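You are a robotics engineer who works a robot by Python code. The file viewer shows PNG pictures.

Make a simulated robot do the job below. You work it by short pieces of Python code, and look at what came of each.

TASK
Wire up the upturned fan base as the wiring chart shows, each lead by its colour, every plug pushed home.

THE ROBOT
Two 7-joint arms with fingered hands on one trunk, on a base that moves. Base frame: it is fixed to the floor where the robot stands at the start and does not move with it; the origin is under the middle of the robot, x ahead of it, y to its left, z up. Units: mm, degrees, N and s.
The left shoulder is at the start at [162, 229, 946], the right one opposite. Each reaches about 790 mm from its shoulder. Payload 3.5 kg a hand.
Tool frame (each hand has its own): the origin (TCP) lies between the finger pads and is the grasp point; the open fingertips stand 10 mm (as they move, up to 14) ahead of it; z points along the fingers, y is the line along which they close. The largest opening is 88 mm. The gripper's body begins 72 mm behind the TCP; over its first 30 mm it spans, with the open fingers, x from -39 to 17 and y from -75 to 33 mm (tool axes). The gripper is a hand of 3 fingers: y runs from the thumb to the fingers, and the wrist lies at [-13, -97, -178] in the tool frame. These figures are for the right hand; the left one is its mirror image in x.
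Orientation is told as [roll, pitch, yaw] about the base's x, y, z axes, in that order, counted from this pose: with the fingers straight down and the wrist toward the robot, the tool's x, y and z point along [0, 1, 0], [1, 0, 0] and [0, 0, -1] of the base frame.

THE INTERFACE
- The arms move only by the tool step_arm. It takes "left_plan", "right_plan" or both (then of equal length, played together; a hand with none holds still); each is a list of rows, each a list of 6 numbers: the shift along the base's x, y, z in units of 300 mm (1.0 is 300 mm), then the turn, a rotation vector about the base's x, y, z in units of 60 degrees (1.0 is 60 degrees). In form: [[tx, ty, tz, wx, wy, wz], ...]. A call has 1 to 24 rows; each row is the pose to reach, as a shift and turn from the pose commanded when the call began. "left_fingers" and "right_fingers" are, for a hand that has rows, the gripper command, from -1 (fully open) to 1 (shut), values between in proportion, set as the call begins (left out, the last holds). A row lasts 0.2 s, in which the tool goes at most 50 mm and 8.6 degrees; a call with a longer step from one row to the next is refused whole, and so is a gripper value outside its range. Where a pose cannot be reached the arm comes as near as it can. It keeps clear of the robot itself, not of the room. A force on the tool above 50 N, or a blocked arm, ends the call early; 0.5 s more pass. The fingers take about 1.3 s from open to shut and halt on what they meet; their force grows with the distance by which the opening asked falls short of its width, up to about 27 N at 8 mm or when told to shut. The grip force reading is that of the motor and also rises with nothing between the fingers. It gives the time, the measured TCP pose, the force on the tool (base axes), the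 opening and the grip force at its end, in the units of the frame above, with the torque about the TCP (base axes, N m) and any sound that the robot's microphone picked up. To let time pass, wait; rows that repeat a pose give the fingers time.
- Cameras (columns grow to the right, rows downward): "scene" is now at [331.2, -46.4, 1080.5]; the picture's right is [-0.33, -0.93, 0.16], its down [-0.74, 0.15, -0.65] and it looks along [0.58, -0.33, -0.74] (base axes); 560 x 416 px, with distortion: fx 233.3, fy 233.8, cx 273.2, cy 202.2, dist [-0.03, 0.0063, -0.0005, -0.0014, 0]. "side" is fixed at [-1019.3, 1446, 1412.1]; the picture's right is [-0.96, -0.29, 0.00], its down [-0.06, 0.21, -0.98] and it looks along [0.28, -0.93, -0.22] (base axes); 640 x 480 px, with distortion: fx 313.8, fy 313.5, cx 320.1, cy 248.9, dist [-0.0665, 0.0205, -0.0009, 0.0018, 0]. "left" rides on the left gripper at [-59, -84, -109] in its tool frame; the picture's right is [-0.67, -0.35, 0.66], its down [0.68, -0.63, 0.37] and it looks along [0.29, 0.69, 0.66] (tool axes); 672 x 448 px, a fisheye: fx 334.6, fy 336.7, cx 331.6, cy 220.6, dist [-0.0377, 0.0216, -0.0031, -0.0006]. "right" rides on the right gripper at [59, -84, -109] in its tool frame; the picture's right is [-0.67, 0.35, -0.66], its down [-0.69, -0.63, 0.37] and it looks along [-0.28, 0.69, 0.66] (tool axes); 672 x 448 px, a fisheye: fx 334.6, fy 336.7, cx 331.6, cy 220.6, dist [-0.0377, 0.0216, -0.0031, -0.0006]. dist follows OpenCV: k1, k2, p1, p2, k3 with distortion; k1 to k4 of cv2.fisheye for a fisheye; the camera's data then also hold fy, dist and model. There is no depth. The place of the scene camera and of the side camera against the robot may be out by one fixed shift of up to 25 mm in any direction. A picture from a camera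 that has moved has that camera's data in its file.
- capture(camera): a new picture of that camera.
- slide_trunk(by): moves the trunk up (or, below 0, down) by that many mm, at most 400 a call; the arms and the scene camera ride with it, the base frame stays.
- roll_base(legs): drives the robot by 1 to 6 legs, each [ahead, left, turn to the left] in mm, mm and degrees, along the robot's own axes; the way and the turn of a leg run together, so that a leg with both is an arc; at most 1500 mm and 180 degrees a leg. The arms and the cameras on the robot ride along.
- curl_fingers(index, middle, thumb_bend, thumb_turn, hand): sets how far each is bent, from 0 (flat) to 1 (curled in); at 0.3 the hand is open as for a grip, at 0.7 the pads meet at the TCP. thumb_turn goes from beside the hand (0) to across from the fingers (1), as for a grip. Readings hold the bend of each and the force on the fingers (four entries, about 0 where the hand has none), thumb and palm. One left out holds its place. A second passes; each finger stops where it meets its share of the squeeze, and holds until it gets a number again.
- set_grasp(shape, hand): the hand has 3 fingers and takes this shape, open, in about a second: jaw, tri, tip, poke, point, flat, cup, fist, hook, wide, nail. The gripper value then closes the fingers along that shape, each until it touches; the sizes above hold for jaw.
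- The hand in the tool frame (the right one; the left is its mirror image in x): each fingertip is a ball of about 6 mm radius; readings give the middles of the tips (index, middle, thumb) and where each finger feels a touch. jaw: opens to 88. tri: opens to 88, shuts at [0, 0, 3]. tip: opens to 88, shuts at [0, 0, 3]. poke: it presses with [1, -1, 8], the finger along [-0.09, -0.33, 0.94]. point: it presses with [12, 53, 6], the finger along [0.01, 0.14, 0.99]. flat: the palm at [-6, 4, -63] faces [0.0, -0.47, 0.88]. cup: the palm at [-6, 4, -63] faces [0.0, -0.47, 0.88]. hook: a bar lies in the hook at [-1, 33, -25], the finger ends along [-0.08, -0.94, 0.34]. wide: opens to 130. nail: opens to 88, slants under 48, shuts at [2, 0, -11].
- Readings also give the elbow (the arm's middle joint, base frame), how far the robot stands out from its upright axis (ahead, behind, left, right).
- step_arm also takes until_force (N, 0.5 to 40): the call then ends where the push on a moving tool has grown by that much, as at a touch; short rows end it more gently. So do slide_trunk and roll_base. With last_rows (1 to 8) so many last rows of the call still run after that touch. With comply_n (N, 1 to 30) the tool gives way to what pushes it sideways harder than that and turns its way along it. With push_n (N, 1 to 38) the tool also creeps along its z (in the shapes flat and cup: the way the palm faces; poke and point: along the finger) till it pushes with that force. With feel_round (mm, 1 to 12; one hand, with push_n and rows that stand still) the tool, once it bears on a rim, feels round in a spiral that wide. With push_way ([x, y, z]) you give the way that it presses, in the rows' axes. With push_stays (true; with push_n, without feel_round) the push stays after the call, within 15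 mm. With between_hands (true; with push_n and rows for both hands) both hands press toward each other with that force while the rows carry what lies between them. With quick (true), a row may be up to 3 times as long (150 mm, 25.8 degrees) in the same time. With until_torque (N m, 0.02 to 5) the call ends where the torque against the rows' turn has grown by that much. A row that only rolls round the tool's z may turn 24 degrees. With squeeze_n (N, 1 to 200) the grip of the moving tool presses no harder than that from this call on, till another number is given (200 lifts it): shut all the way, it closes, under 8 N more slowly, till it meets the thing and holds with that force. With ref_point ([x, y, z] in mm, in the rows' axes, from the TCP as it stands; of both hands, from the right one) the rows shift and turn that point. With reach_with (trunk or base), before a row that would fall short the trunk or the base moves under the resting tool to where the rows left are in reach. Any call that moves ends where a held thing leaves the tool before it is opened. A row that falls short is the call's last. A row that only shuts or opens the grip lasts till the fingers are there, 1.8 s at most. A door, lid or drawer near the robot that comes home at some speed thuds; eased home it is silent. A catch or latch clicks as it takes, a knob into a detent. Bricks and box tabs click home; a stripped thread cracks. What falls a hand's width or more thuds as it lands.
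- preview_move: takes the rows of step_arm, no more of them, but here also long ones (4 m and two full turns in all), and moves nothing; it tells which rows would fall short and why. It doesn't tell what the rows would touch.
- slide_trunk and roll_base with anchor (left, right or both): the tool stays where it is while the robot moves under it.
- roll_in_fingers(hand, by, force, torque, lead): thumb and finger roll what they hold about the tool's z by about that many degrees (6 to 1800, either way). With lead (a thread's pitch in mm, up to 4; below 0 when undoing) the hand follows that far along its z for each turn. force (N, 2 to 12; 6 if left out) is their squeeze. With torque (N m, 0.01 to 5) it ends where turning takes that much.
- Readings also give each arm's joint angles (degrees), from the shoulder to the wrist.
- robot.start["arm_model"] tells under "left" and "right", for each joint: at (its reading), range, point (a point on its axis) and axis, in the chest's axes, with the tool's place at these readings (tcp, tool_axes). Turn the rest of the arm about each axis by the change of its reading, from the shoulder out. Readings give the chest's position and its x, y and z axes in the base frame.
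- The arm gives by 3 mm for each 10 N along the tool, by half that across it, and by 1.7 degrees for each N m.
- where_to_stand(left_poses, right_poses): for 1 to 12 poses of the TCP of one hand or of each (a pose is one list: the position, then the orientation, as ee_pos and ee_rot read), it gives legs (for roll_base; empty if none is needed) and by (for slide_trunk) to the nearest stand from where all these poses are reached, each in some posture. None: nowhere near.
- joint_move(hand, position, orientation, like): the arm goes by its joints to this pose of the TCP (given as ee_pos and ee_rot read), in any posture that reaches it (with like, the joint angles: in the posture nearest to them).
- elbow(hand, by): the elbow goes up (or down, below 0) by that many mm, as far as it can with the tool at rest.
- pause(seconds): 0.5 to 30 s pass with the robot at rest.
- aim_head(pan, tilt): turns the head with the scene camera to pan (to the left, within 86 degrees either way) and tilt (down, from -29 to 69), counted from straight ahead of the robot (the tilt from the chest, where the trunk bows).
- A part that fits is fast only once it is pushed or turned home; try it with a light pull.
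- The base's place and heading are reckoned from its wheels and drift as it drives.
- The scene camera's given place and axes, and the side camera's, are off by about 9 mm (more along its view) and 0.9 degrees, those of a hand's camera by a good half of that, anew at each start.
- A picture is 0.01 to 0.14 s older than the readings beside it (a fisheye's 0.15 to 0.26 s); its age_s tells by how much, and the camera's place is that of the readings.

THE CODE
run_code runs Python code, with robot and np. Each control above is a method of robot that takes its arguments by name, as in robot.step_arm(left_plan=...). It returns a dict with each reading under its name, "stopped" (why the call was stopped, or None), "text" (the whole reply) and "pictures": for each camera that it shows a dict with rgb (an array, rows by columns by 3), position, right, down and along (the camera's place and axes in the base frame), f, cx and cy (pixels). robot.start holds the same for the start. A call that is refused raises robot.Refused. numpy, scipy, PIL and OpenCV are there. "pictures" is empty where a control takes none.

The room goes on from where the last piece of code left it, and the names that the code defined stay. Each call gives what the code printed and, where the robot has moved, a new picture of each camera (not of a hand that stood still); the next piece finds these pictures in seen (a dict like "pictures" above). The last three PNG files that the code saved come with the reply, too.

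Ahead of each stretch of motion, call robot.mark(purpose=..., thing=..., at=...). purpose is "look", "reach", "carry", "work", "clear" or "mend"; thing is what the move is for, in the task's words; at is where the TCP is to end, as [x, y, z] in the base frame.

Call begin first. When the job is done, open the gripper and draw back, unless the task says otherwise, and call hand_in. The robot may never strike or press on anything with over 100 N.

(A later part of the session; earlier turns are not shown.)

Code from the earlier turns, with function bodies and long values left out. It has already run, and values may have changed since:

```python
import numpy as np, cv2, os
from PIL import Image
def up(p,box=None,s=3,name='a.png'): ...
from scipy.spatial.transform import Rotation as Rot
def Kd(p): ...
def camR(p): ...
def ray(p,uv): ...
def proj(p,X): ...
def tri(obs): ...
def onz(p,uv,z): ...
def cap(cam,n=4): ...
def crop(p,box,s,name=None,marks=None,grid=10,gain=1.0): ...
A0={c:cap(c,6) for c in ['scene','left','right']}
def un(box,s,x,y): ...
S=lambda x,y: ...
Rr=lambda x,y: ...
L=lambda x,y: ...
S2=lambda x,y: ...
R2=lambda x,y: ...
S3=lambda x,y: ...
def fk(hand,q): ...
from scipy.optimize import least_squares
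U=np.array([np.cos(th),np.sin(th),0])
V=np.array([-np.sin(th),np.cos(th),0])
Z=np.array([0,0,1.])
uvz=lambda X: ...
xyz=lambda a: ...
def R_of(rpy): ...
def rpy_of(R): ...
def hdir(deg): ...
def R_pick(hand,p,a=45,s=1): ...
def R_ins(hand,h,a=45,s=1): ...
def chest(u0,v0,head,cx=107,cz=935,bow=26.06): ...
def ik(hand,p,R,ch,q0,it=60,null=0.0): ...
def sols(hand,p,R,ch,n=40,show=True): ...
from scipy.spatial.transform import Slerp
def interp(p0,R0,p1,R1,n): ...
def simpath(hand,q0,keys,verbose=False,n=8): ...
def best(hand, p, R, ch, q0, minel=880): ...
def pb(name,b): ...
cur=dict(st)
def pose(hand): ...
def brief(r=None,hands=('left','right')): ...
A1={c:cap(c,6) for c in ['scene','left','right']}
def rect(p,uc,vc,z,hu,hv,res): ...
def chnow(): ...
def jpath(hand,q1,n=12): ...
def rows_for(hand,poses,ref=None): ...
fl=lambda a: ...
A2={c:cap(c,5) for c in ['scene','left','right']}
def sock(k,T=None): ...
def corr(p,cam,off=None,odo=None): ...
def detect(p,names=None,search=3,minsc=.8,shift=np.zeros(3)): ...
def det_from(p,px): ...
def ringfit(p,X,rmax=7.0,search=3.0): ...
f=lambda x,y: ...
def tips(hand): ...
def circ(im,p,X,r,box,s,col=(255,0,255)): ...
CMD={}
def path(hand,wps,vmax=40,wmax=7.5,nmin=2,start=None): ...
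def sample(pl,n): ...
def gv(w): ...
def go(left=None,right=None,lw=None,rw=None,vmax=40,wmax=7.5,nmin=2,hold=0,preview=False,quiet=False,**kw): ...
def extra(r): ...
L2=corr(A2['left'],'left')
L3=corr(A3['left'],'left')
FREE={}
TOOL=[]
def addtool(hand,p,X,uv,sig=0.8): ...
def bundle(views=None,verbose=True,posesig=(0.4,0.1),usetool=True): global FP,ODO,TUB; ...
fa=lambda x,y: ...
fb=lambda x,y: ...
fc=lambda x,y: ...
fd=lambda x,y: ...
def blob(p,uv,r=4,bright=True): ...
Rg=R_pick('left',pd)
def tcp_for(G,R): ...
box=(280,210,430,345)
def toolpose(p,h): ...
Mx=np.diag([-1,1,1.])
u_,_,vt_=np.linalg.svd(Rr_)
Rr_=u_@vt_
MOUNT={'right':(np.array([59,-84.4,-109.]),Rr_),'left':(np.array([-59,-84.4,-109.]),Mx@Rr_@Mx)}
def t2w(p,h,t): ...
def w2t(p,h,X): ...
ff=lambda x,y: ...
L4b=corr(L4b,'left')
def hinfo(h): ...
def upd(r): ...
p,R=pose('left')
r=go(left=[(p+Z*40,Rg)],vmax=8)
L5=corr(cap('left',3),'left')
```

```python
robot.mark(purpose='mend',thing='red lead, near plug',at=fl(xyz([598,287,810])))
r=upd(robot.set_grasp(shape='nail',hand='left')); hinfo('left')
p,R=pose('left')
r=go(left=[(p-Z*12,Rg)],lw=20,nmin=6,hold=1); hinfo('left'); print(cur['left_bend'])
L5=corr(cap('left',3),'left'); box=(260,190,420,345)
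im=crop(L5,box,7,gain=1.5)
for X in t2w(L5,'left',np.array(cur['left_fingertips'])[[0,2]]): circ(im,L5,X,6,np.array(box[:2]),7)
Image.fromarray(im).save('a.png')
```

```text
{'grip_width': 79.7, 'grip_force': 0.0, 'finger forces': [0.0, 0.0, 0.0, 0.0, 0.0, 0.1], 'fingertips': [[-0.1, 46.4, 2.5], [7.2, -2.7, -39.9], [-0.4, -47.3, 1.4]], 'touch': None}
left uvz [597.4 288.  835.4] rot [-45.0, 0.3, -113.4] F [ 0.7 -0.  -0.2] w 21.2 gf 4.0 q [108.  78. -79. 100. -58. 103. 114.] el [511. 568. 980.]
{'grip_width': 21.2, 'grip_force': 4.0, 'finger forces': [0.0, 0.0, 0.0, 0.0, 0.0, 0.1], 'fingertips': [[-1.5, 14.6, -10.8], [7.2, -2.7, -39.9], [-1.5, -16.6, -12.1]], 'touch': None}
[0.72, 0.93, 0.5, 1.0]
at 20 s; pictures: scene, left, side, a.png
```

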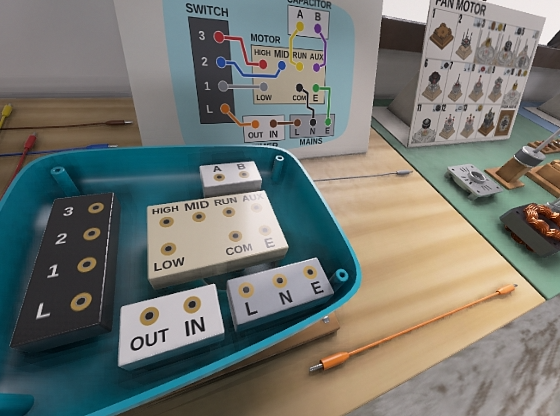

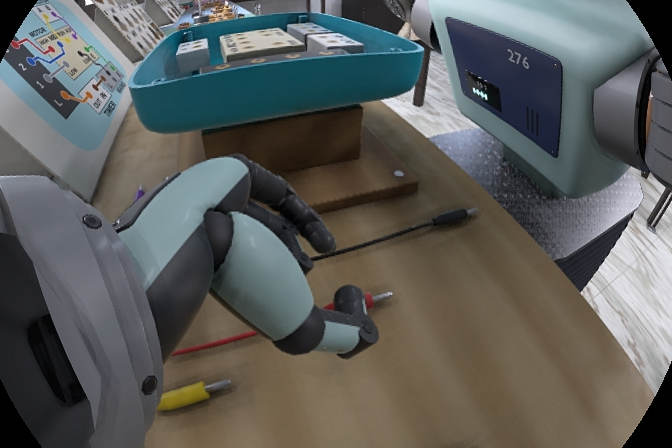

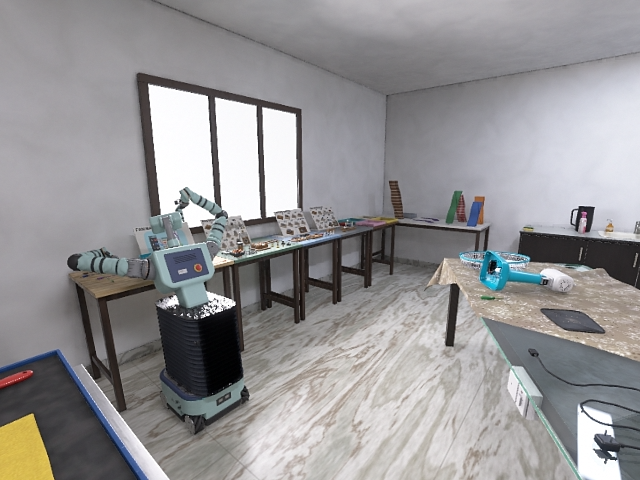

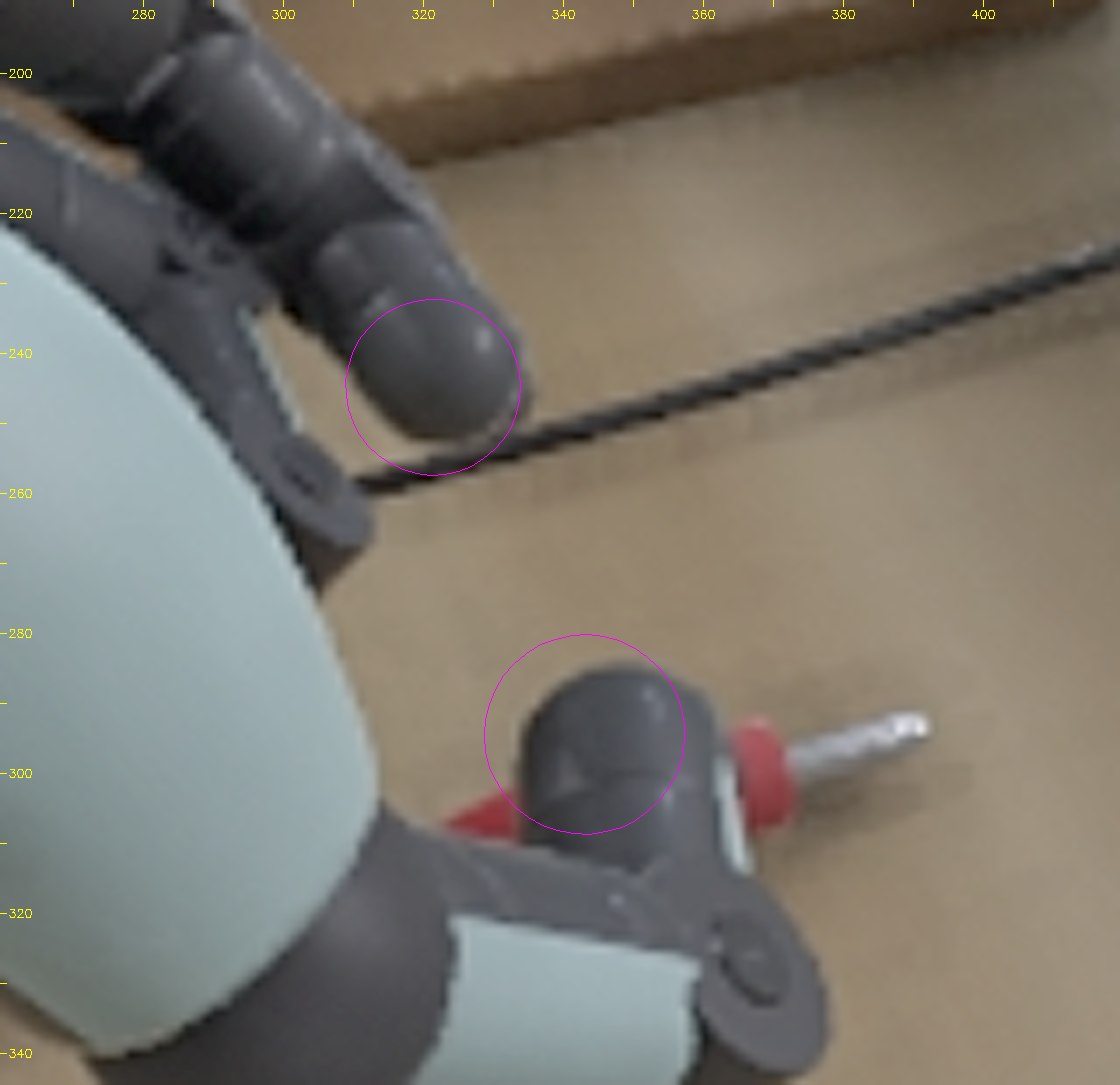

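```python
def on_toolplane(p,h,uv,axis,val):
    a,R=toolpose(p,h); o=(p['position']-a)@R; v=ray(p,uv)@R; return o+v*(val-o[axis])/v[axis]
for n,uv,x in (('thumb DIP',(366.5,327.5),-7.5),('mid knuckle',(303.5,258.5),1.5),('mid knuckle',(303.5,258.5),4),('thumb tip',(346,298),-1.5),('index tip',(322,241),-1.5),('index DIP',(314,224),-1.5),('thumb MCP',(312,335),-4),('idx PIP',(290,200),-1.5)):
    print(n,on_toolplane(L5,'left',uv,0,x).round(1))
print('tip shape: thumb DIP',on_toolplane(L4b,'left',(362,305),0,-7.5).round(1),'idx DIP',on_toolplane(L4b,'left',(328,236),0,-1).round(1),'idx PIP',on_toolplane(L4b,'left',(301,210),0,-1).round(1),'thumb MCP',on_toolplane(L4b,'left',(318,310),0,-3).round(1))
fg=lambda x,y:un((260,190),7,x,y)
print(uvz(onz(L5,fg(929,722),806.5)),uvz(onz(L5,fg(785,770),806.5)),uvz(onz(L5,(190,351),805)))
print(uvz(toolpose(L5,'left')[0]))
```

```text
thumb DIP [ -7.5 -38.9 -17.7]
mid knuckle [  1.5   2.  -25.1]
mid knuckle [  4.    5.9 -21.3]
thumb tip [ -1.5 -18.3 -11.1]
index tip [-1.5 18.4 -8.6]
index DIP [-1.5 31.4 -8.6]
thumb MCP [ -4.  -44.2 -45. ]
idx PIP [ -1.5  43.6 -21.5]
tip shape: thumb DIP [ -7.5 -27.  -12.7] idx DIP [-1.  27.5  0.9] idx PIP [ -1.   40.3 -14.2] thumb MCP [ -3.  -31.5 -35.6]
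[566.8298545  287.56214595 806.5       ] [579.74870259 287.53527201 806.5       ] [682.62424866 288.15092875 805.        ]
[596.84392779 286.53601878 834.56613162]
at 20 s; pictures: none, as the robot has not moved
```

```python
chB=chnow(); chU=chest(145,110,0,0,1150,0)
q0=np.array(cur['left_joint angles'])
def show_sols(hand,p,R,ch,minel=880):
    ss=sols(hand,p,R,ch,n=16,show=False); res=[]
    for q,el in ss:
        b=best(hand,p,R,ch,q,minel)
        if b and b[0]>0 and not any(np.abs(b[1]-x[1]).max()<30 for x in res): res.append(b)
    for b in res: pb('',b)
for nm,p,R,ch in [('red far',xyz([864,284,803]),R_pick('left',U,s=-1),chB),('yel far',xyz([959,339,803]),R_pick('left',U,s=-1),chB),('blue left',xyz([838,465,803]),R_pick('left',V,s=-1),chB),
   ('SW3 140',xyz([632,139,915]),R_ins('left',hdir(140),s=-1),chU),('SW3 180',xyz([632,139,915]),R_ins('left',hdir(180),s=-1),chU),('SW3 90',xyz([632,139,915]),R_ins('left',hdir(90),s=-1),chU),('A 140',xyz([652,34,915]),R_ins('left',hdir(140),s=-1),chU)]:
    print(nm); show_sols('left',p,R,ch)
c=np.array([-1.5,0,-11]); d=np.array([.707,0,.707])
print(proj(L5,t2w(L5,'left',[c,c+16*d,c+30*d,c-13*d])))
```

```text
red far
    (50, array([ 85.,  67., -46.,  94., 101., -52., -50.]), array([523., 554., 890.]))
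    (1, array([-64., 146.,  88.,  82., 129., -29., -74.]), array([505., 529., 985.]))
    (16, array([142.,  -7., 131.,  94.,  97., 106., -21.]), array([ 553.,  182., 1011.]))
    (50, array([  86.,   67.,  -47.,   94., -106.,   52.,  103.]), array([523., 554., 892.]))
yel far
    (49, array([ 91.,  53., -38.,  57., 115., -66., -77.]), array([567., 493., 880.]))
    (9, array([ 131.,   56., -132.,   57., -155.,  -40., -126.]), array([ 570.,  465., 1024.]))
    (55, array([113.,  62., -90.,  57., -48.,  44.,  60.]), array([564., 501., 966.]))
blue left
    (48, array([  95.,   68.,  -60.,   96.,   72., -115.,   68.]), array([533., 546., 921.]))
    (11, array([144., -12., 132.,  96.,  85.,  22.,  99.]), array([ 537.,  159., 1010.]))
    (17, array([ 141.,   66., -128.,   96., -147.,   82., -150.]), array([ 532.,  497., 1067.]))
SW3 140
    (28, array([  23.,    6.,  -39.,  116.,   14., -114.,  143.]), array([325., 351., 882.]))
    (27, array([ 103.,   27., -118.,  117.,   65.,  -96., -133.]), array([ 495.,  352., 1236.]))
    (28, array([  26.,    9.,  -42.,  116.,  120.,  117., -109.]), array([340., 367., 890.]))
    (7, array([ 126.,    7., -140.,  116., -155.,   70.,   25.]), array([ 447.,  230., 1308.]))
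SW3 180
    (35, array([ 100.,   12., -108.,   93.,  112., -126., -106.]), array([ 494.,  276., 1198.]))
    (9, array([  31.,  -14.,  -37.,   92.,   64.,  153., -117.]), array([338., 248., 909.]))
    (27, array([ 112.,    6., -120.,   93., -133.,  106.,   -0.]), array([ 473.,  234., 1244.]))
SW3 90
    (32, array([ 21.,  13., -18., 112.,  56., -84.,  75.]), array([322., 399., 885.]))
    (16, array([ 105.,   44., -131.,  113.,   -9.,  -36., -154.]), array([ 474.,  439., 1259.]))
    (13, array([ 107.,   42., -134.,  113.,  149.,   37.,   12.]), array([ 475.,  427., 1267.]))
A 140
    (16, array([  35.,   -7.,  -44.,   95.,    9., -113.,  151.]), array([362., 277., 914.]))
    (30, array([ 52.,   7., -61.,  96., 132., 123., -86.]), array([437., 324., 976.]))
    (19, array([ 121.,    1., -128.,   95., -142.,   72.,    4.]), array([ 449.,  201., 1271.]))
[[331.36845537 266.71978707]
 [331.06509152 287.9377849 ]
 [330.83568563 303.92474157]
 [331.65291767 246.7436066 ]]
at 20 s; pictures: none, as the robot has not moved
```

```python
L1=corr(A1['left'],'left'); L0=corr(A0['left'],'left',odo=ODO[0])
a=crop(L1,(420,185,480,245),10); b_=crop(L0,(455,40,515,100),10); Image.fromarray(np.hstack([a,b_])).save('a.png')
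ph=xyz([850,284,950]); Rh=R_pick('left',U,s=-1)
b=best('left',ph,Rh,chB,[85,67,-46,94,101,-52,-50],minel=980); pb('hover',b)
p1=xyz([640,290,930]); q1,e,_=ik('left',p1,Rg,chB,q0); save=cur['left_joint angles']; cur['left_joint angles']=q1; jpath('left',b[1],8); cur['left_joint angles']=save
```

```text
hover (46, array([109.,  73., -54.,  91., 118., -64., -44.]), array([524., 549., 983.]))
0.0 tcp [640. 290. 930.] wrist [ 775.  386. 1047.] cam [ 676.  374. 1049.]
0.14 tcp [676. 227. 963.] wrist [ 770.  384. 1051.] cam [ 677.  366. 1018.]
0.29 tcp [ 731.  183. 1032.] wrist [ 765.  382. 1056.] cam [ 696.  327. 1008.]
0.43 tcp [ 804.  186. 1096.] wrist [ 759.  381. 1062.] cam [ 731.  293. 1021.]
0.57 tcp [ 874.  223. 1112.] wrist [ 753.  380. 1067.] cam [ 768.  288. 1029.]
0.71 tcp [ 913.  263. 1073.] wrist [ 747.  380. 1073.] cam [ 781.  306. 1015.]
0.86 tcp [ 903.  283. 1006.] wrist [ 740.  380. 1079.] cam [763. 334. 993.]
1.0 tcp [850. 284. 950.] wrist [ 733.  381. 1085.] cam [731. 368. 985.]
at 20 s; pictures: a.png
```

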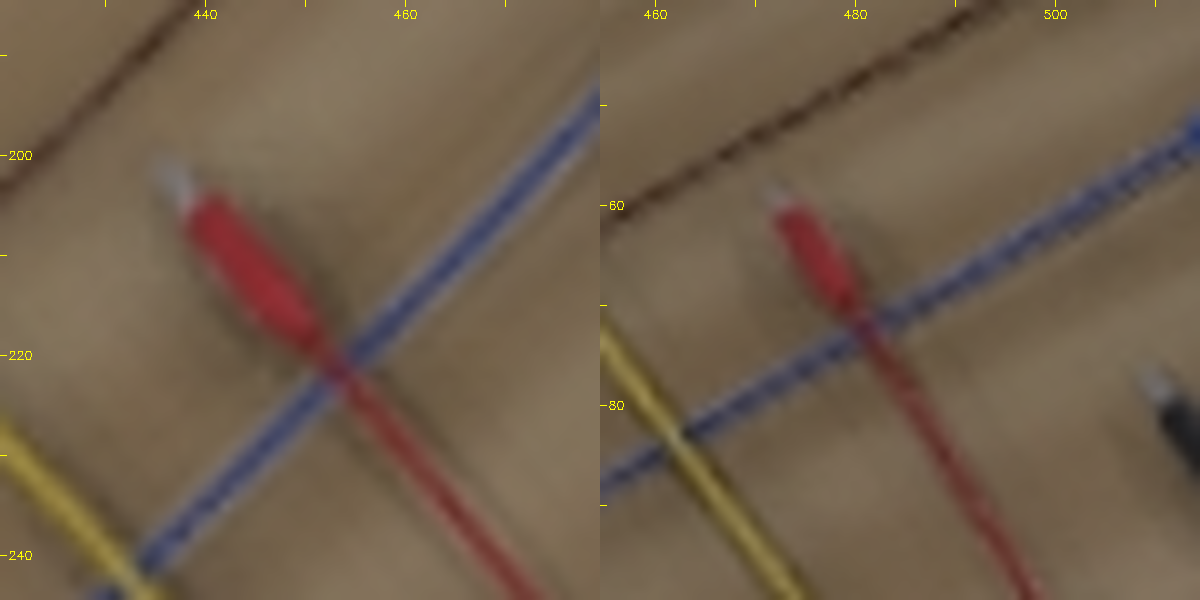

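```python
robot.mark(purpose='reach',thing='red lead, far plug',at=fl(xyz([872,284,803])))
r=go(left=[(p1,Rg)])
ph=xyz([845,284,915]); b=best('left',ph,Rh,chnow(),[109,73,-54,91,118,-64,-44],minel=970); pb('',b)
r=upd(robot.joint_move(hand='left',position=fl(ph),orientation=fl(rpy_of(Rh)),like=fl(b[1]))); CMD['left']=(ph,Rh); brief(r,['left'])
```

```text
left uvz [638.6 290.3 928. ] rot [-45.0, 0.3, -113.3] F [-0.1 -0.2  0.1] w 19.9 gf 0.0 q [119.  73. -77.  83. -64. 123. 109.] el [ 528.  534. 1008.]
    (49, array([106.,  76., -58.,  95., 115., -56., -45.]), array([515., 559., 977.]))
left uvz [844.5 284.6 912.8] rot [45.3, -0.2, -113.1] F [ 0.3  0.2 -0.1] w 19.9 gf 0.1 q [105.  76. -56.  96. 114. -57. -44.] el [512. 564. 976.]
at 25 s; pictures: scene, left, side
```

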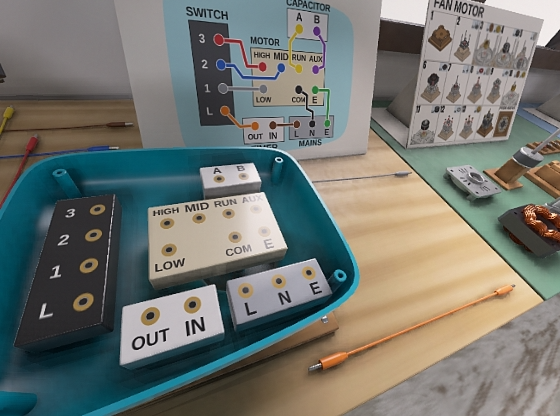

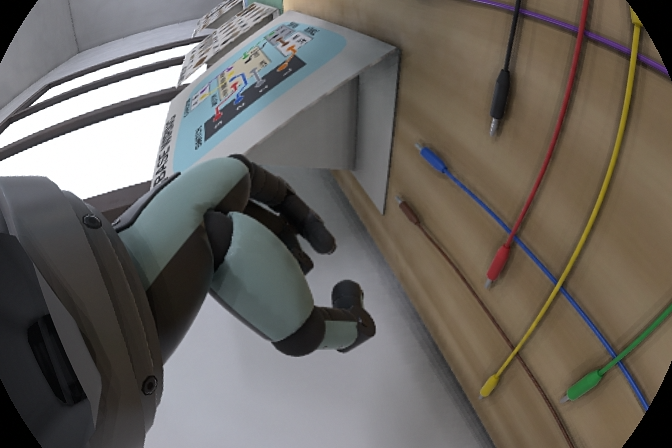

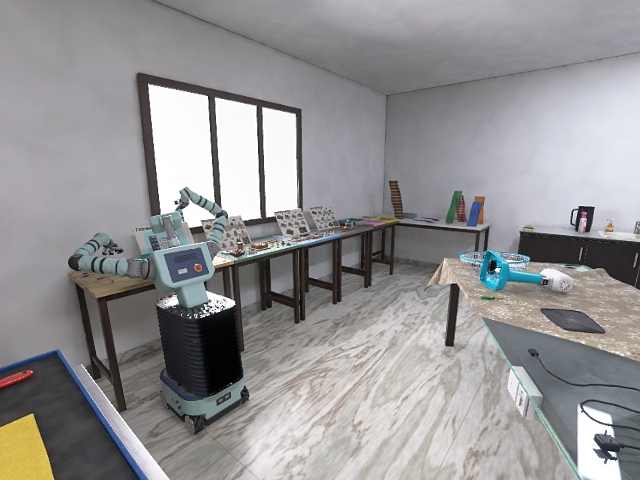

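```python
L6=corr(cap('left',4),'left')
ZP=806.3; RB=4.5
# plug profile along s (0 = front face, + toward the cord)
def prof(s,pin=True):
    r=np.where((s>=0)&(s<=22),RB,0.0)
    r=np.where((s>22)&(s<=30),RB-(s-22)*(RB-2.4)/8,r)
    return r
def plug_outline(p,F,d):
    """F front-face centre, d pin direction; returns list of pixel polylines"""
    out=[]
    for ss,rs in (([0,22,30],[RB,RB,2.4]),([0,-11,-14],[2,2,0.9])):
        a=np.cross(d,F-p['position']); a/=np.linalg.norm(a)
        pts=[F-d*s+a*r for s,r in zip(ss,rs)]+[F-d*s-a*r for s,r in zip(ss[::-1],rs[::-1])]
        out.append(proj(p,np.array(pts)))
    return out
def body_mask(p,F,d,rays,soft):
    # signed distance (mm) of each pixel ray to the body, softened
    ss=np.linspace(0,30,16); o=p['position']
    cs=rays@d; sn=np.sqrt(np.maximum(1-cs**2,1e-4))
    n=np.cross(rays,d)/sn[:,None]; w=F-o
    perp=n@w                       # miss distance from the axis
    m=np.cross(n,rays)             # in-plane direction normal to the ray
    md=m@d; s=(m@w)/md             # axis coordinate (toward the cord) where the ray passes
    def ext(r): return np.sqrt(np.maximum(r*r-perp**2,0))*np.abs(cs)/sn
    rr=np.interp(s-ext(RB)*(s>22),[22,30],[RB,2.4])
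    sd=np.maximum(np.abs(perp)-rr,np.maximum((-s-ext(RB))*sn,(s-30-ext(2.4))*sn))
    return 1/(1+np.exp(np.clip(sd/soft,-30,30)))
def fit_plug_table(p,F,d,z=None,it=2):
    z=ZP if z is None else z
    for _ in range(it):
        uv=np.vstack(plug_outline(p,F,d)[:1]); lo=np.floor(uv.min(0)-7).astype(int); hi=np.ceil(uv.max(0)+7).astype(int)
        lo=np.maximum(lo,0); hi=np.minimum(hi,[p['rgb'].shape[1]-1,p['rgb'].shape[0]-1])
        yy,xx=np.mgrid[lo[1]:hi[1]+1,lo[0]:hi[0]+1]; rays=ray(p,np.c_[xx.ravel(),yy.ravel()]); im=p['rgb'][yy,xx].reshape(-1,3).astype(float)
        ft=np.log(im+8); ft=np.c_[ft[:,0]-ft[:,1],ft[:,2]-ft[:,1],ft.mean(1)*.35]
        soft=np.linalg.norm(F-p['position'])/p['f']*.45
        a0=np.arctan2(d[1],d[0])
        def mk(x): return np.array([F[0]+x[0],F[1]+x[1],z]),np.array([np.cos(a0+x[2]/20),np.sin(a0+x[2]/20),0])
        def res(x):
            m=body_mask(p,*mk(x),rays,soft); A=np.c_[m,1-m]; return (ft-A@np.linalg.lstsq(A,ft,rcond=None)[0]).ravel()
        o=least_squares(res,[0,0,0],diff_step=None,x_scale=1,jac='3-point'); F,d=mk(o.x)
    return F,d
def draw_plugs(p,plugs,box,s,name,gain=1.3,balls=()):
    im=crop(p,box,s,gain=gain)
    for F,d in plugs:
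        for pl in plug_outline(p,F,d): cv2.polylines(im,[((pl-box[:2]+.5)*s).astype(np.int32)],True,(0,255,255),1)
    for X in balls: circ(im,p,X,5,np.array(box[:2]),s)
    if name: Image.fromarray(im).save(name)
    return im
def seed(p,front,back,z=None):
    z=ZP if z is None else z
    F=onz(p,front,z); d=F-onz(p,back,z); return F,d/np.linalg.norm(d)
PL={}
for k,(f_,b_) in dict(red_f=((492,277),(507,246)),blk_f=((497,119),(505,70)),yel_f=((484,395),(497,375)),grn_f=((570,394),(600,373)),blu_r=((423,150),(446,172)),brn_r=((402,203),(418,223))).items():
    PL[k]=fit_plug_table(L6,*seed(L6,f_,b_)); print(k,uvz(PL[k][0]).round(1),np.degrees(np.arctan2(*uvz(PL[k][1])[1::-1])).round(1))
draw_plugs(L6,PL.values(),(380,50,620,410),4,'a.png')
for p in (L1,L0): print(uvz(fit_plug_table(p,*PL['red_f'])[0]))
```

```text
red_f [886.4 289.4 806.3] -0.1
blk_f [788.9 248.9 806.3] 2.4
yel_f [979.6 345.9 806.3] 6.4
grn_f [889.3 389.5 806.3] 0.1
blu_r [851.2 183.2 806.3] -89.8
brn_r [918.9 167.  806.3] -89.9
[886.79072323 288.11404971 806.3       ]
[886.37498654 287.63627035 806.3       ]
at 25 s; pictures: a.png
```

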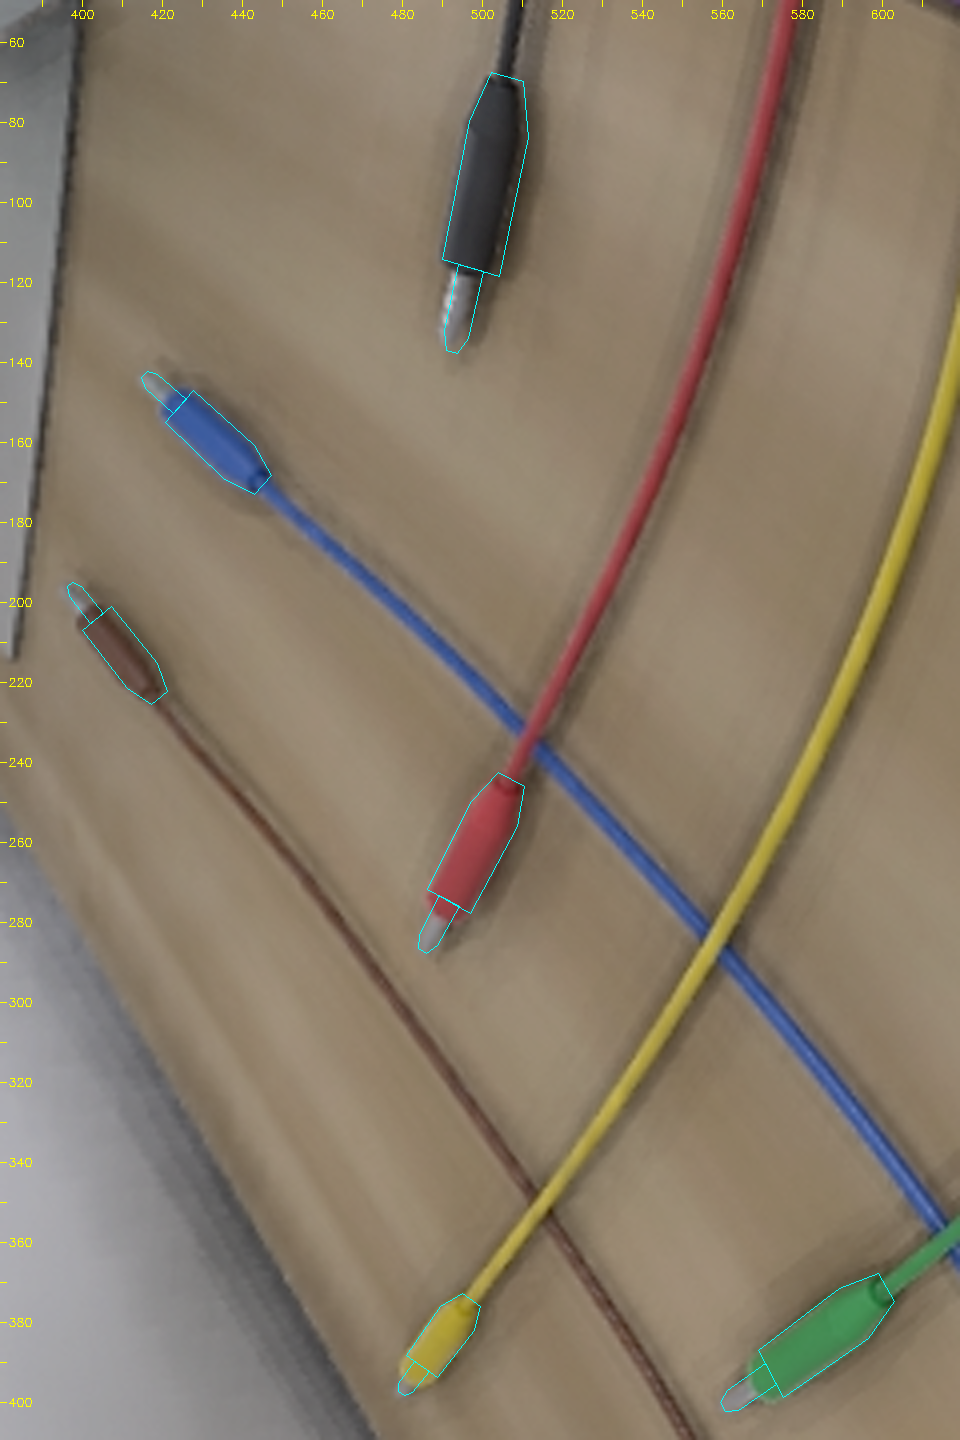

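```python
F,d=PL['red_f']; F=F-V*0.5
NC={'left':np.array([-1.5,0,-11.]),'right':np.array([1.5,0,-11.])}
G=F-d*15; Rg=R_pick('left',d,s=-1); tg=G-Rg@NC['left']; print(uvz(tg))
r=go(left=[(tg+Z*16,Rg)]); L7=corr(cap('left',3),'left')
box=(270,200,430,345)
draw_plugs(L7,[(F,d)],box,6,'a.png',balls=t2w(L7,'left',np.array(cur['left_fingertips'])[[0,2]]))
print(w2t(L7,'left',G),uvz(toolpose(L7,'left')[0]))
```

```text
[880.25127384 288.89369469 799.58248558]
left uvz [878.4 289.4 814.6] rot [45.1, 0.1, -113.1] F [-0.3 -0.1 -0.7] w 19.9 gf 0.1 q [ 93.  70. -56.  91. 107. -47. -55.] el [528. 552. 922.]
[-11.94832424  -1.26413235   1.25042893] [878.94191722 287.61204863 815.656615  ]
at 26 s; pictures: scene, left, side, a.png
```

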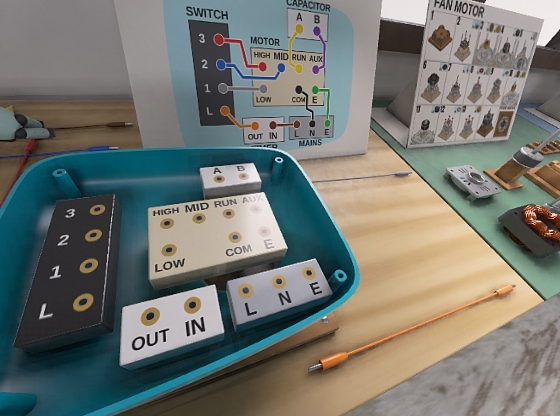

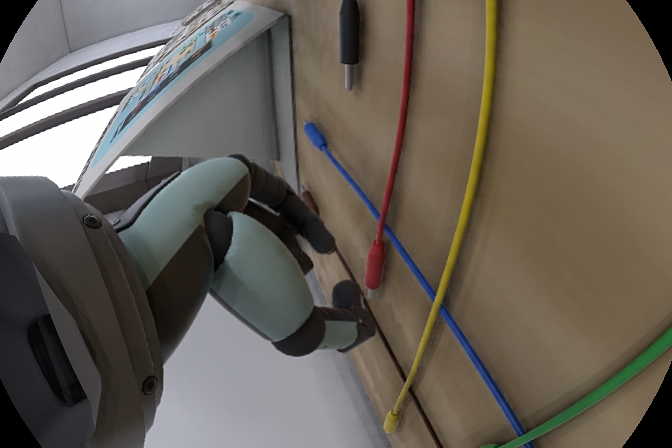

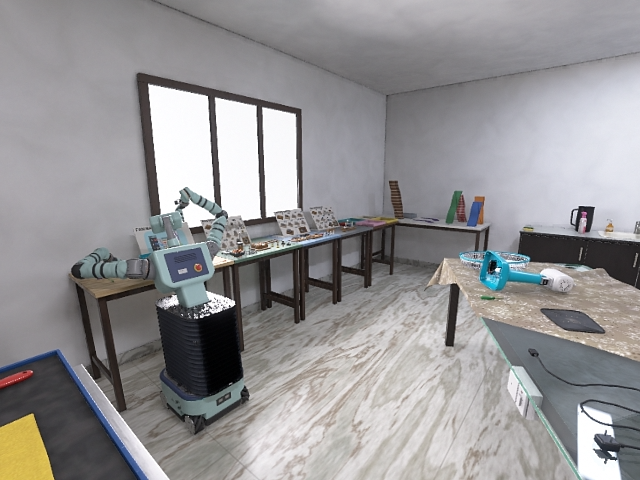

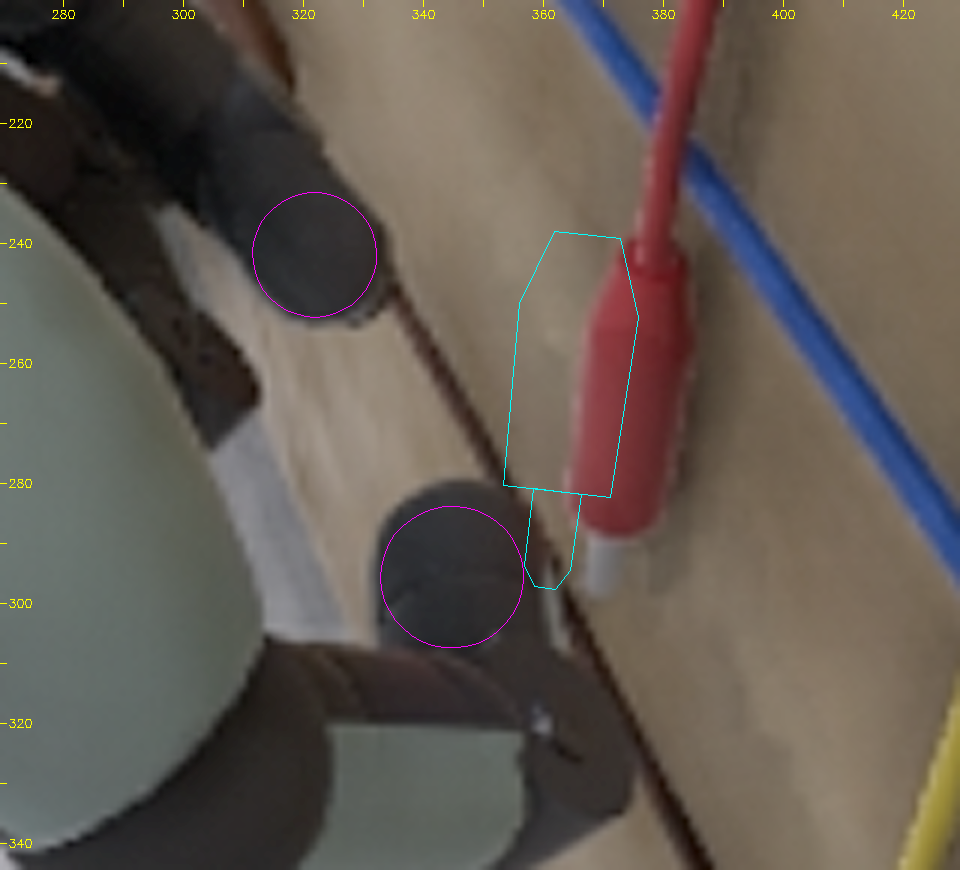

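```python
print(L7['age_s'],cur['time_s'],seen['left']['age_s'],uvz(seen['left']['position']),uvz(L7['raw']['position']))
r=upd(robot.pause(seconds=0.5)); brief(r,['left'])
L7b=corr(cap('left',3),'left'); print(L7b['age_s'],uvz(L7b['raw']['position']))
draw_plugs(L7b,[(F,d)],box,4,'a.png',balls=t2w(L7b,'left',np.array(cur['left_fingertips'])[[0,2]]))
```

```text
0.235 26.1 0.235 [760.14038531 372.08984752 850.8       ] [760.14038531 372.08984752 850.8       ]
left uvz [878.3 289.4 814.9] rot [45.1, 0.1, -113.1] F [0.3 1.  0.2] w 19.9 gf 0.1 q [ 93.  70. -56.  91. 107. -47. -54.] el [528. 552. 922.]
0.244 [759.99535745 371.91965081 851.1       ]
at 27 s; pictures: scene, side, a.png
```

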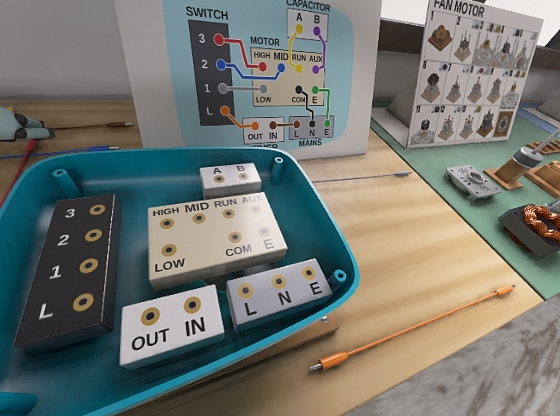

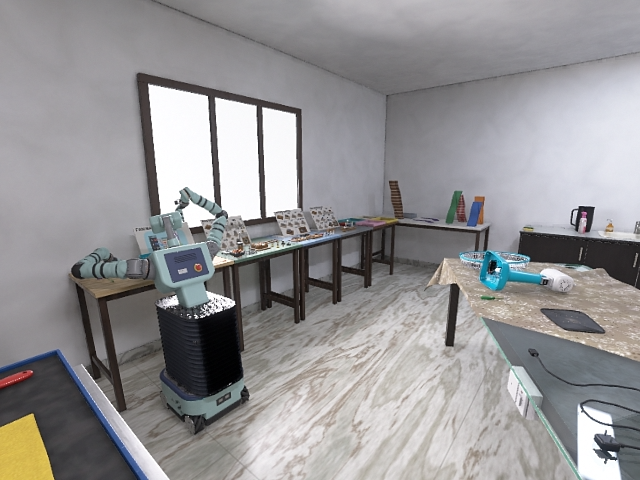

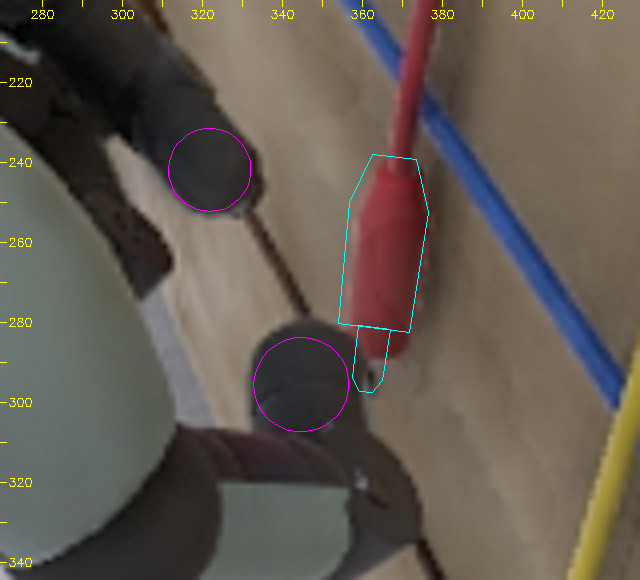

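```python
r=go(left=[(tg+Z*0.8+U*.5-Z*4,Rg)],vmax=4,until_force=2.5); hinfo('left')
print(uvz(tips('left')).round(1))
L8=corr(cap('left',2),'left')
a=draw_plugs(L8,[(F,d)],box,4,None,balls=t2w(L8,'left',np.array(cur['left_fingertips'])[[0,2]])); Image.fromarray(a).save('a.png')
```

```text
STOPPED: stopped in row 7 (left hand): the force on the tool changed by as much as was asked; the commanded pose now lies on the row's line, as far along as the tool got
left uvz [880.2 287.9 801.5] rot [45.1, 0.1, -113.1] F [1.7 0.4 1.1] w 20.3 gf 0.1 q [ 92.  69. -56.  90. 106. -46. -55.] el [529. 552. 916.]
{'grip_width': 20.3, 'grip_force': 0.1, 'finger forces': [0.0, 0.0, 0.0, 0.1, 0.6, 0.0], 'fingertips': [[-2.0, 16.5, -10.0], [7.3, -3.2, -38.8], [-1.5, -17.0, -11.1]], 'touch': [None, None, [-5.7, -12.7, -5.4]]}
[[871.7 271.4 807.1]
 [857.9 291.1 834.1]
 [871.3 304.9 808.3]]
at 28 s; pictures: scene, left, side, a.png
```

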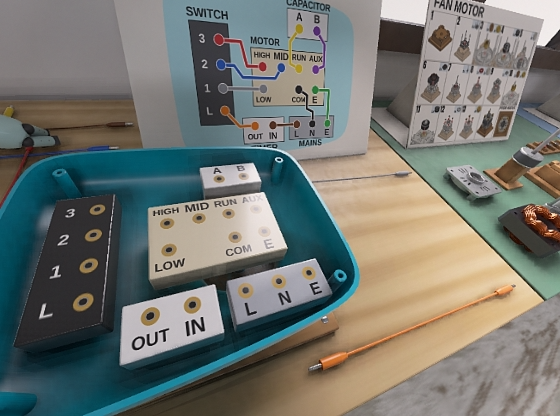

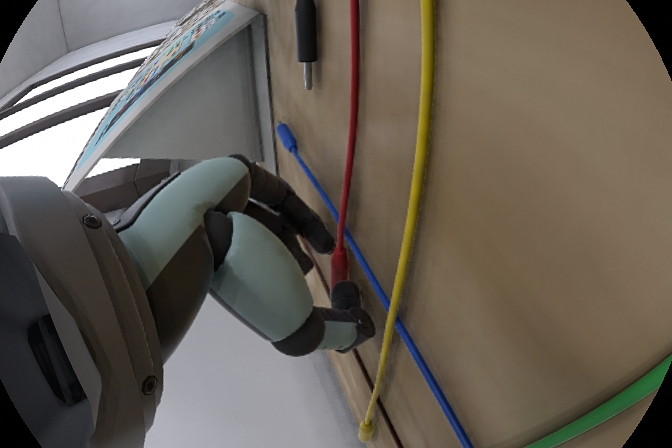

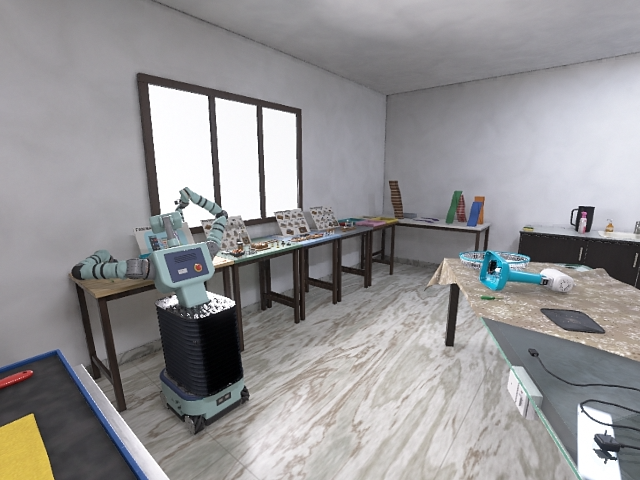

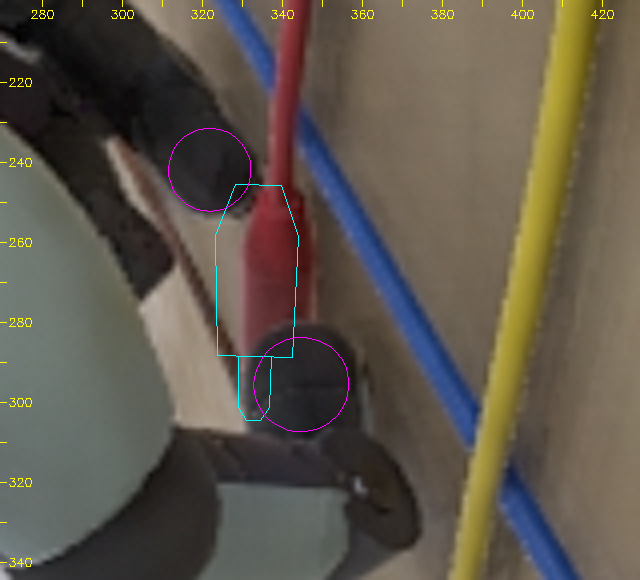

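```python
r=upd(robot.step_arm(left_plan=[[0]*6]*3,left_fingers=1,squeeze_n=6,push_n=3,push_way=[0,0,-1])); CMD.pop('left',None); brief(r,['left']); hinfo('left'); extra(r); print(cur['time_s'])
L8=corr(cap('left',2),'left')
a=draw_plugs(L8,[(F,d)],box,5,'a.png',gain=1.8,balls=t2w(L8,'left',np.array(cur['left_fingertips'])[[0,2]]))
```

```text
left uvz [880.1 287.4 801.6] rot [45.1, 0.1, -113.1] F [-0.  -1.4  2.6] w 3.2 gf 6.5 q [ 92.  69. -56.  90. 106. -46. -55.] el [529. 552. 916.]
{'grip_width': 3.2, 'grip_force': 6.5, 'finger forces': [7.2, 0.1, 0.0, 0.0, 4.9, 0.1], 'fingertips': [[-3.1, 6.0, -9.7], [6.7, -3.2, -45.4], [-1.5, -10.9, -12.2]], 'touch': [[-4.3, 1.5, -7.6], None, [-1.7, -6.4, -7.7]]}
left joints allow a turn about the tool's z of: [240.0, -20.0]
30.2
at 30 s; pictures: scene, left, side, a.png
```

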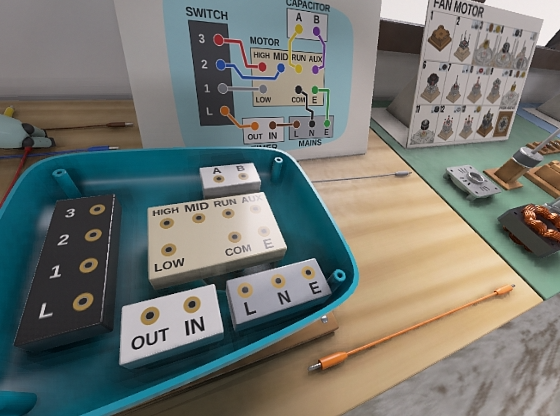

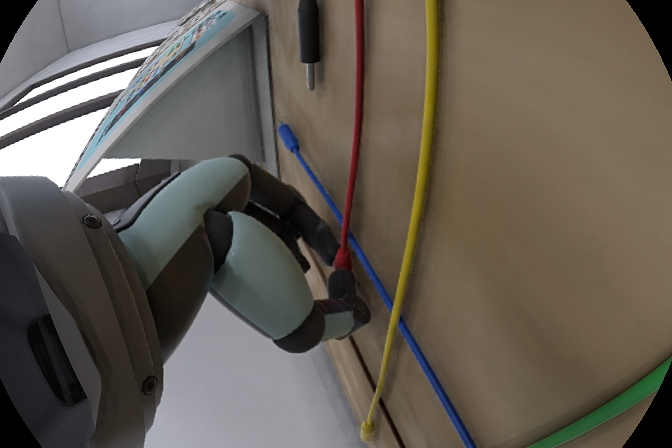

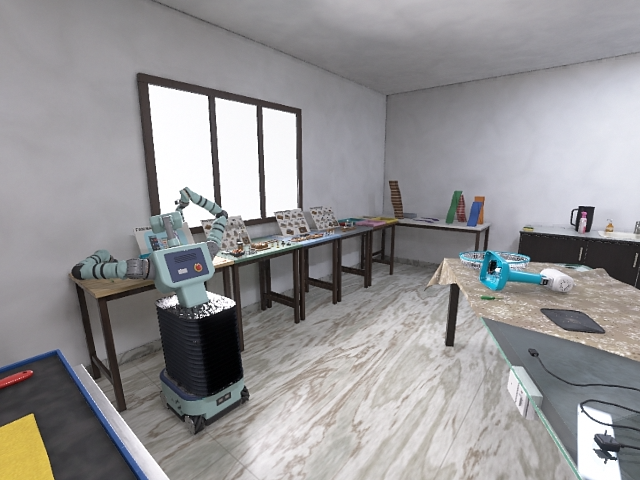

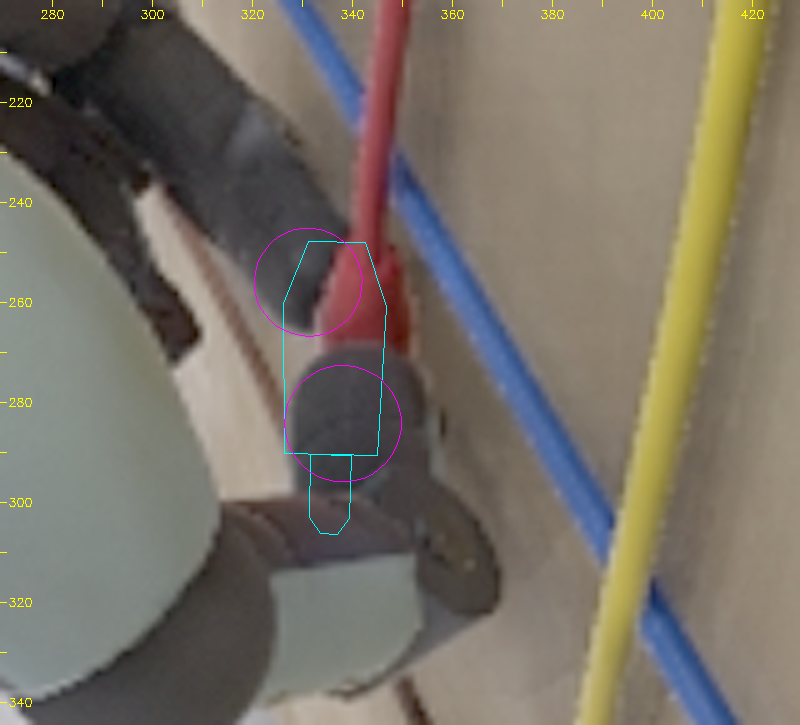

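```python
robot.mark(purpose='carry',thing='red lead',at=fl(xyz([640,287,1150])))
p,R=pose('left')
r=go(left=[(p+Z*24,Rg)],vmax=7,quiet=True); hinfo('left')
if cur['left_finger forces'][0]>1: r=go(left=[(p+Z*90-U*25,Rg)],vmax=20,hold=1); hinfo('left')
L8=corr(cap('left',2),'left')
a=draw_plugs(L8,[],box,5,'a.png',gain=1.8,balls=t2w(L8,'left',np.array(cur['left_fingertips'])[[0,2]]))
```

```text
{'grip_width': 2.5, 'grip_force': 2.6, 'finger forces': [2.2, 0.0, 0.0, 0.0, 2.2, 0.0], 'fingertips': [[-2.6, 5.0, -10.5], [7.3, -2.0, -45.1], [-1.7, -10.3, -11.7]], 'touch': [[-6.2, 1.8, -4.3], None, [-6.3, -7.0, -4.9]]}
STOPPED: stopped in row 5 (left hand): the held thing left the tool; the commanded pose is now the measured one
left uvz [870.8 289.2 853.7] rot [44.9, -0.2, -113.1] F [-0.7  0.7 -0.9] w 0.0 gf 3.8 q [ 96.  72. -54.  92. 110. -52. -51.] el [523. 556. 941.]
{'grip_width': 0.0, 'grip_force': 3.8, 'finger forces': [0.0, 0.0, 0.1, 0.0, 0.0, 0.0], 'fingertips': [[-3.7, 3.9, -10.3], [7.1, -3.6, -39.7], [-2.1, -5.7, -10.4]], 'touch': None}
at 33 s; pictures: scene, left, side, a.png
```

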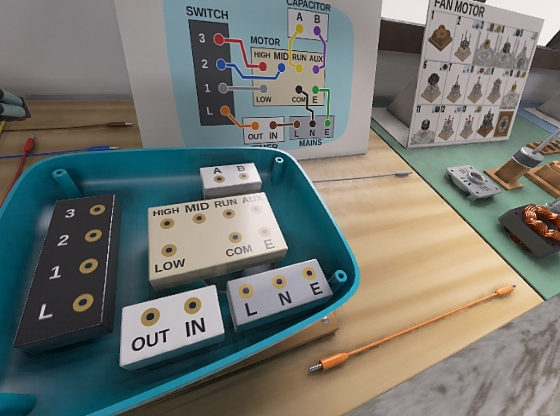

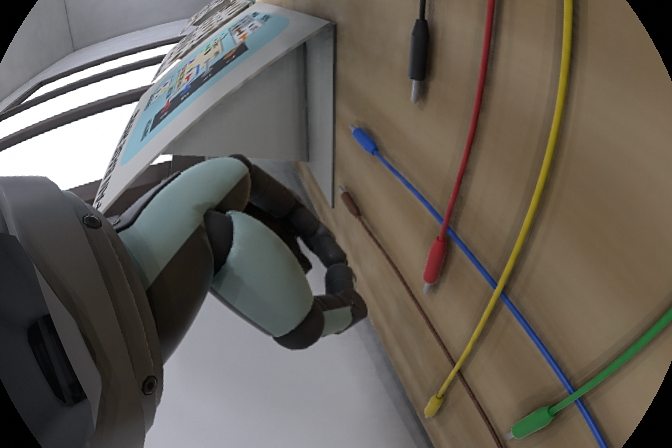

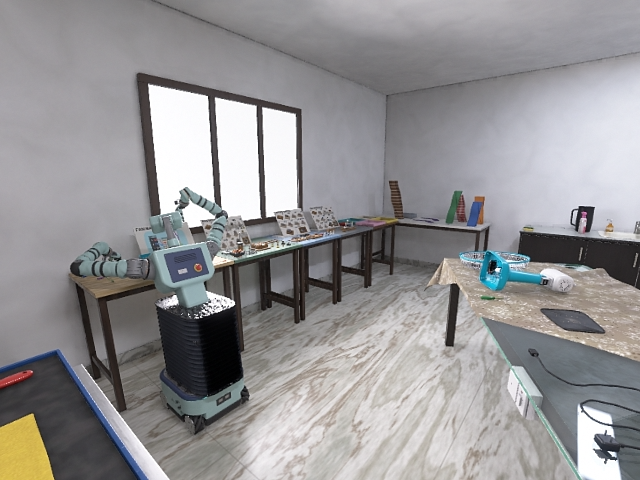

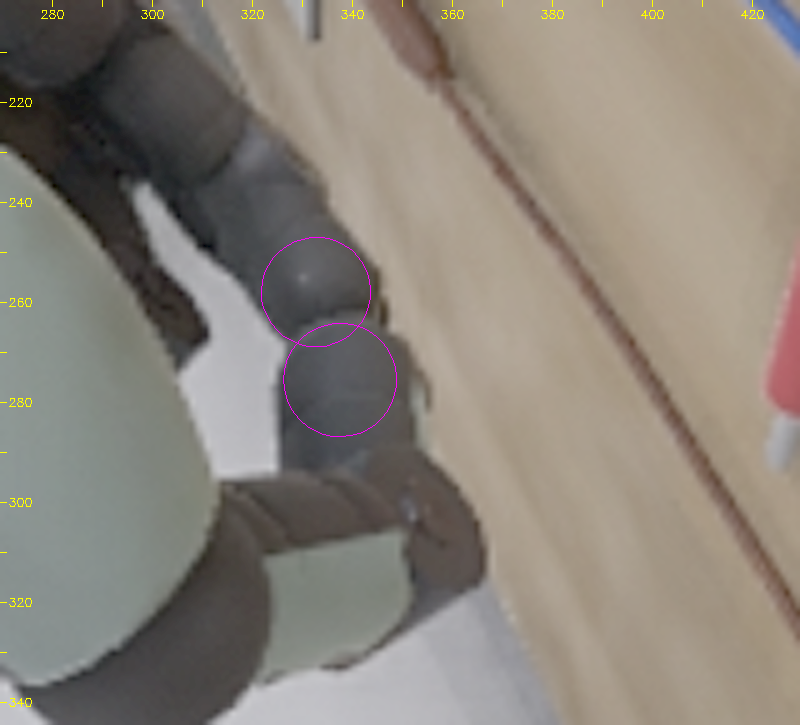

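```python
robot.mark(purpose='mend',thing='red lead',at=fl(xyz([741,288,797])))
Rg=R_pick('left',U,a=90,s=-1)
r=go(left=[(xyz([790,288,870]),Slerp([0,1],Rot.from_matrix([pose('left')[1],Rg]))(.7).as_matrix()),(xyz([742,288,822]),Rg)],lw=15,hold=2); hinfo('left')
L9=corr(cap('left',3),'left')
a,us,vs=rect(L9,740,288,803,170,70,0.3); Image.fromarray(np.rot90(a)).save('a.png')
```

```text
left uvz [739.6 286.4 821.3] rot [-0.1, -0.1, -112.7] F [ 0.1 -0.7  0.4] w 13.9 gf 0.0 q [104.  74. -64.  93. 148. -85. -25.] el [519. 556. 967.]
{'grip_width': 13.9, 'grip_force': 0.0, 'finger forces': [0.0, 0.0, 0.1, 0.0, 0.1, 0.0], 'fingertips': [[-1.4, 13.7, -9.3], [7.1, -3.6, -39.7], [-2.6, -14.1, -10.6]], 'touch': None}
at 35 s; pictures: scene, left, side, a.png
```

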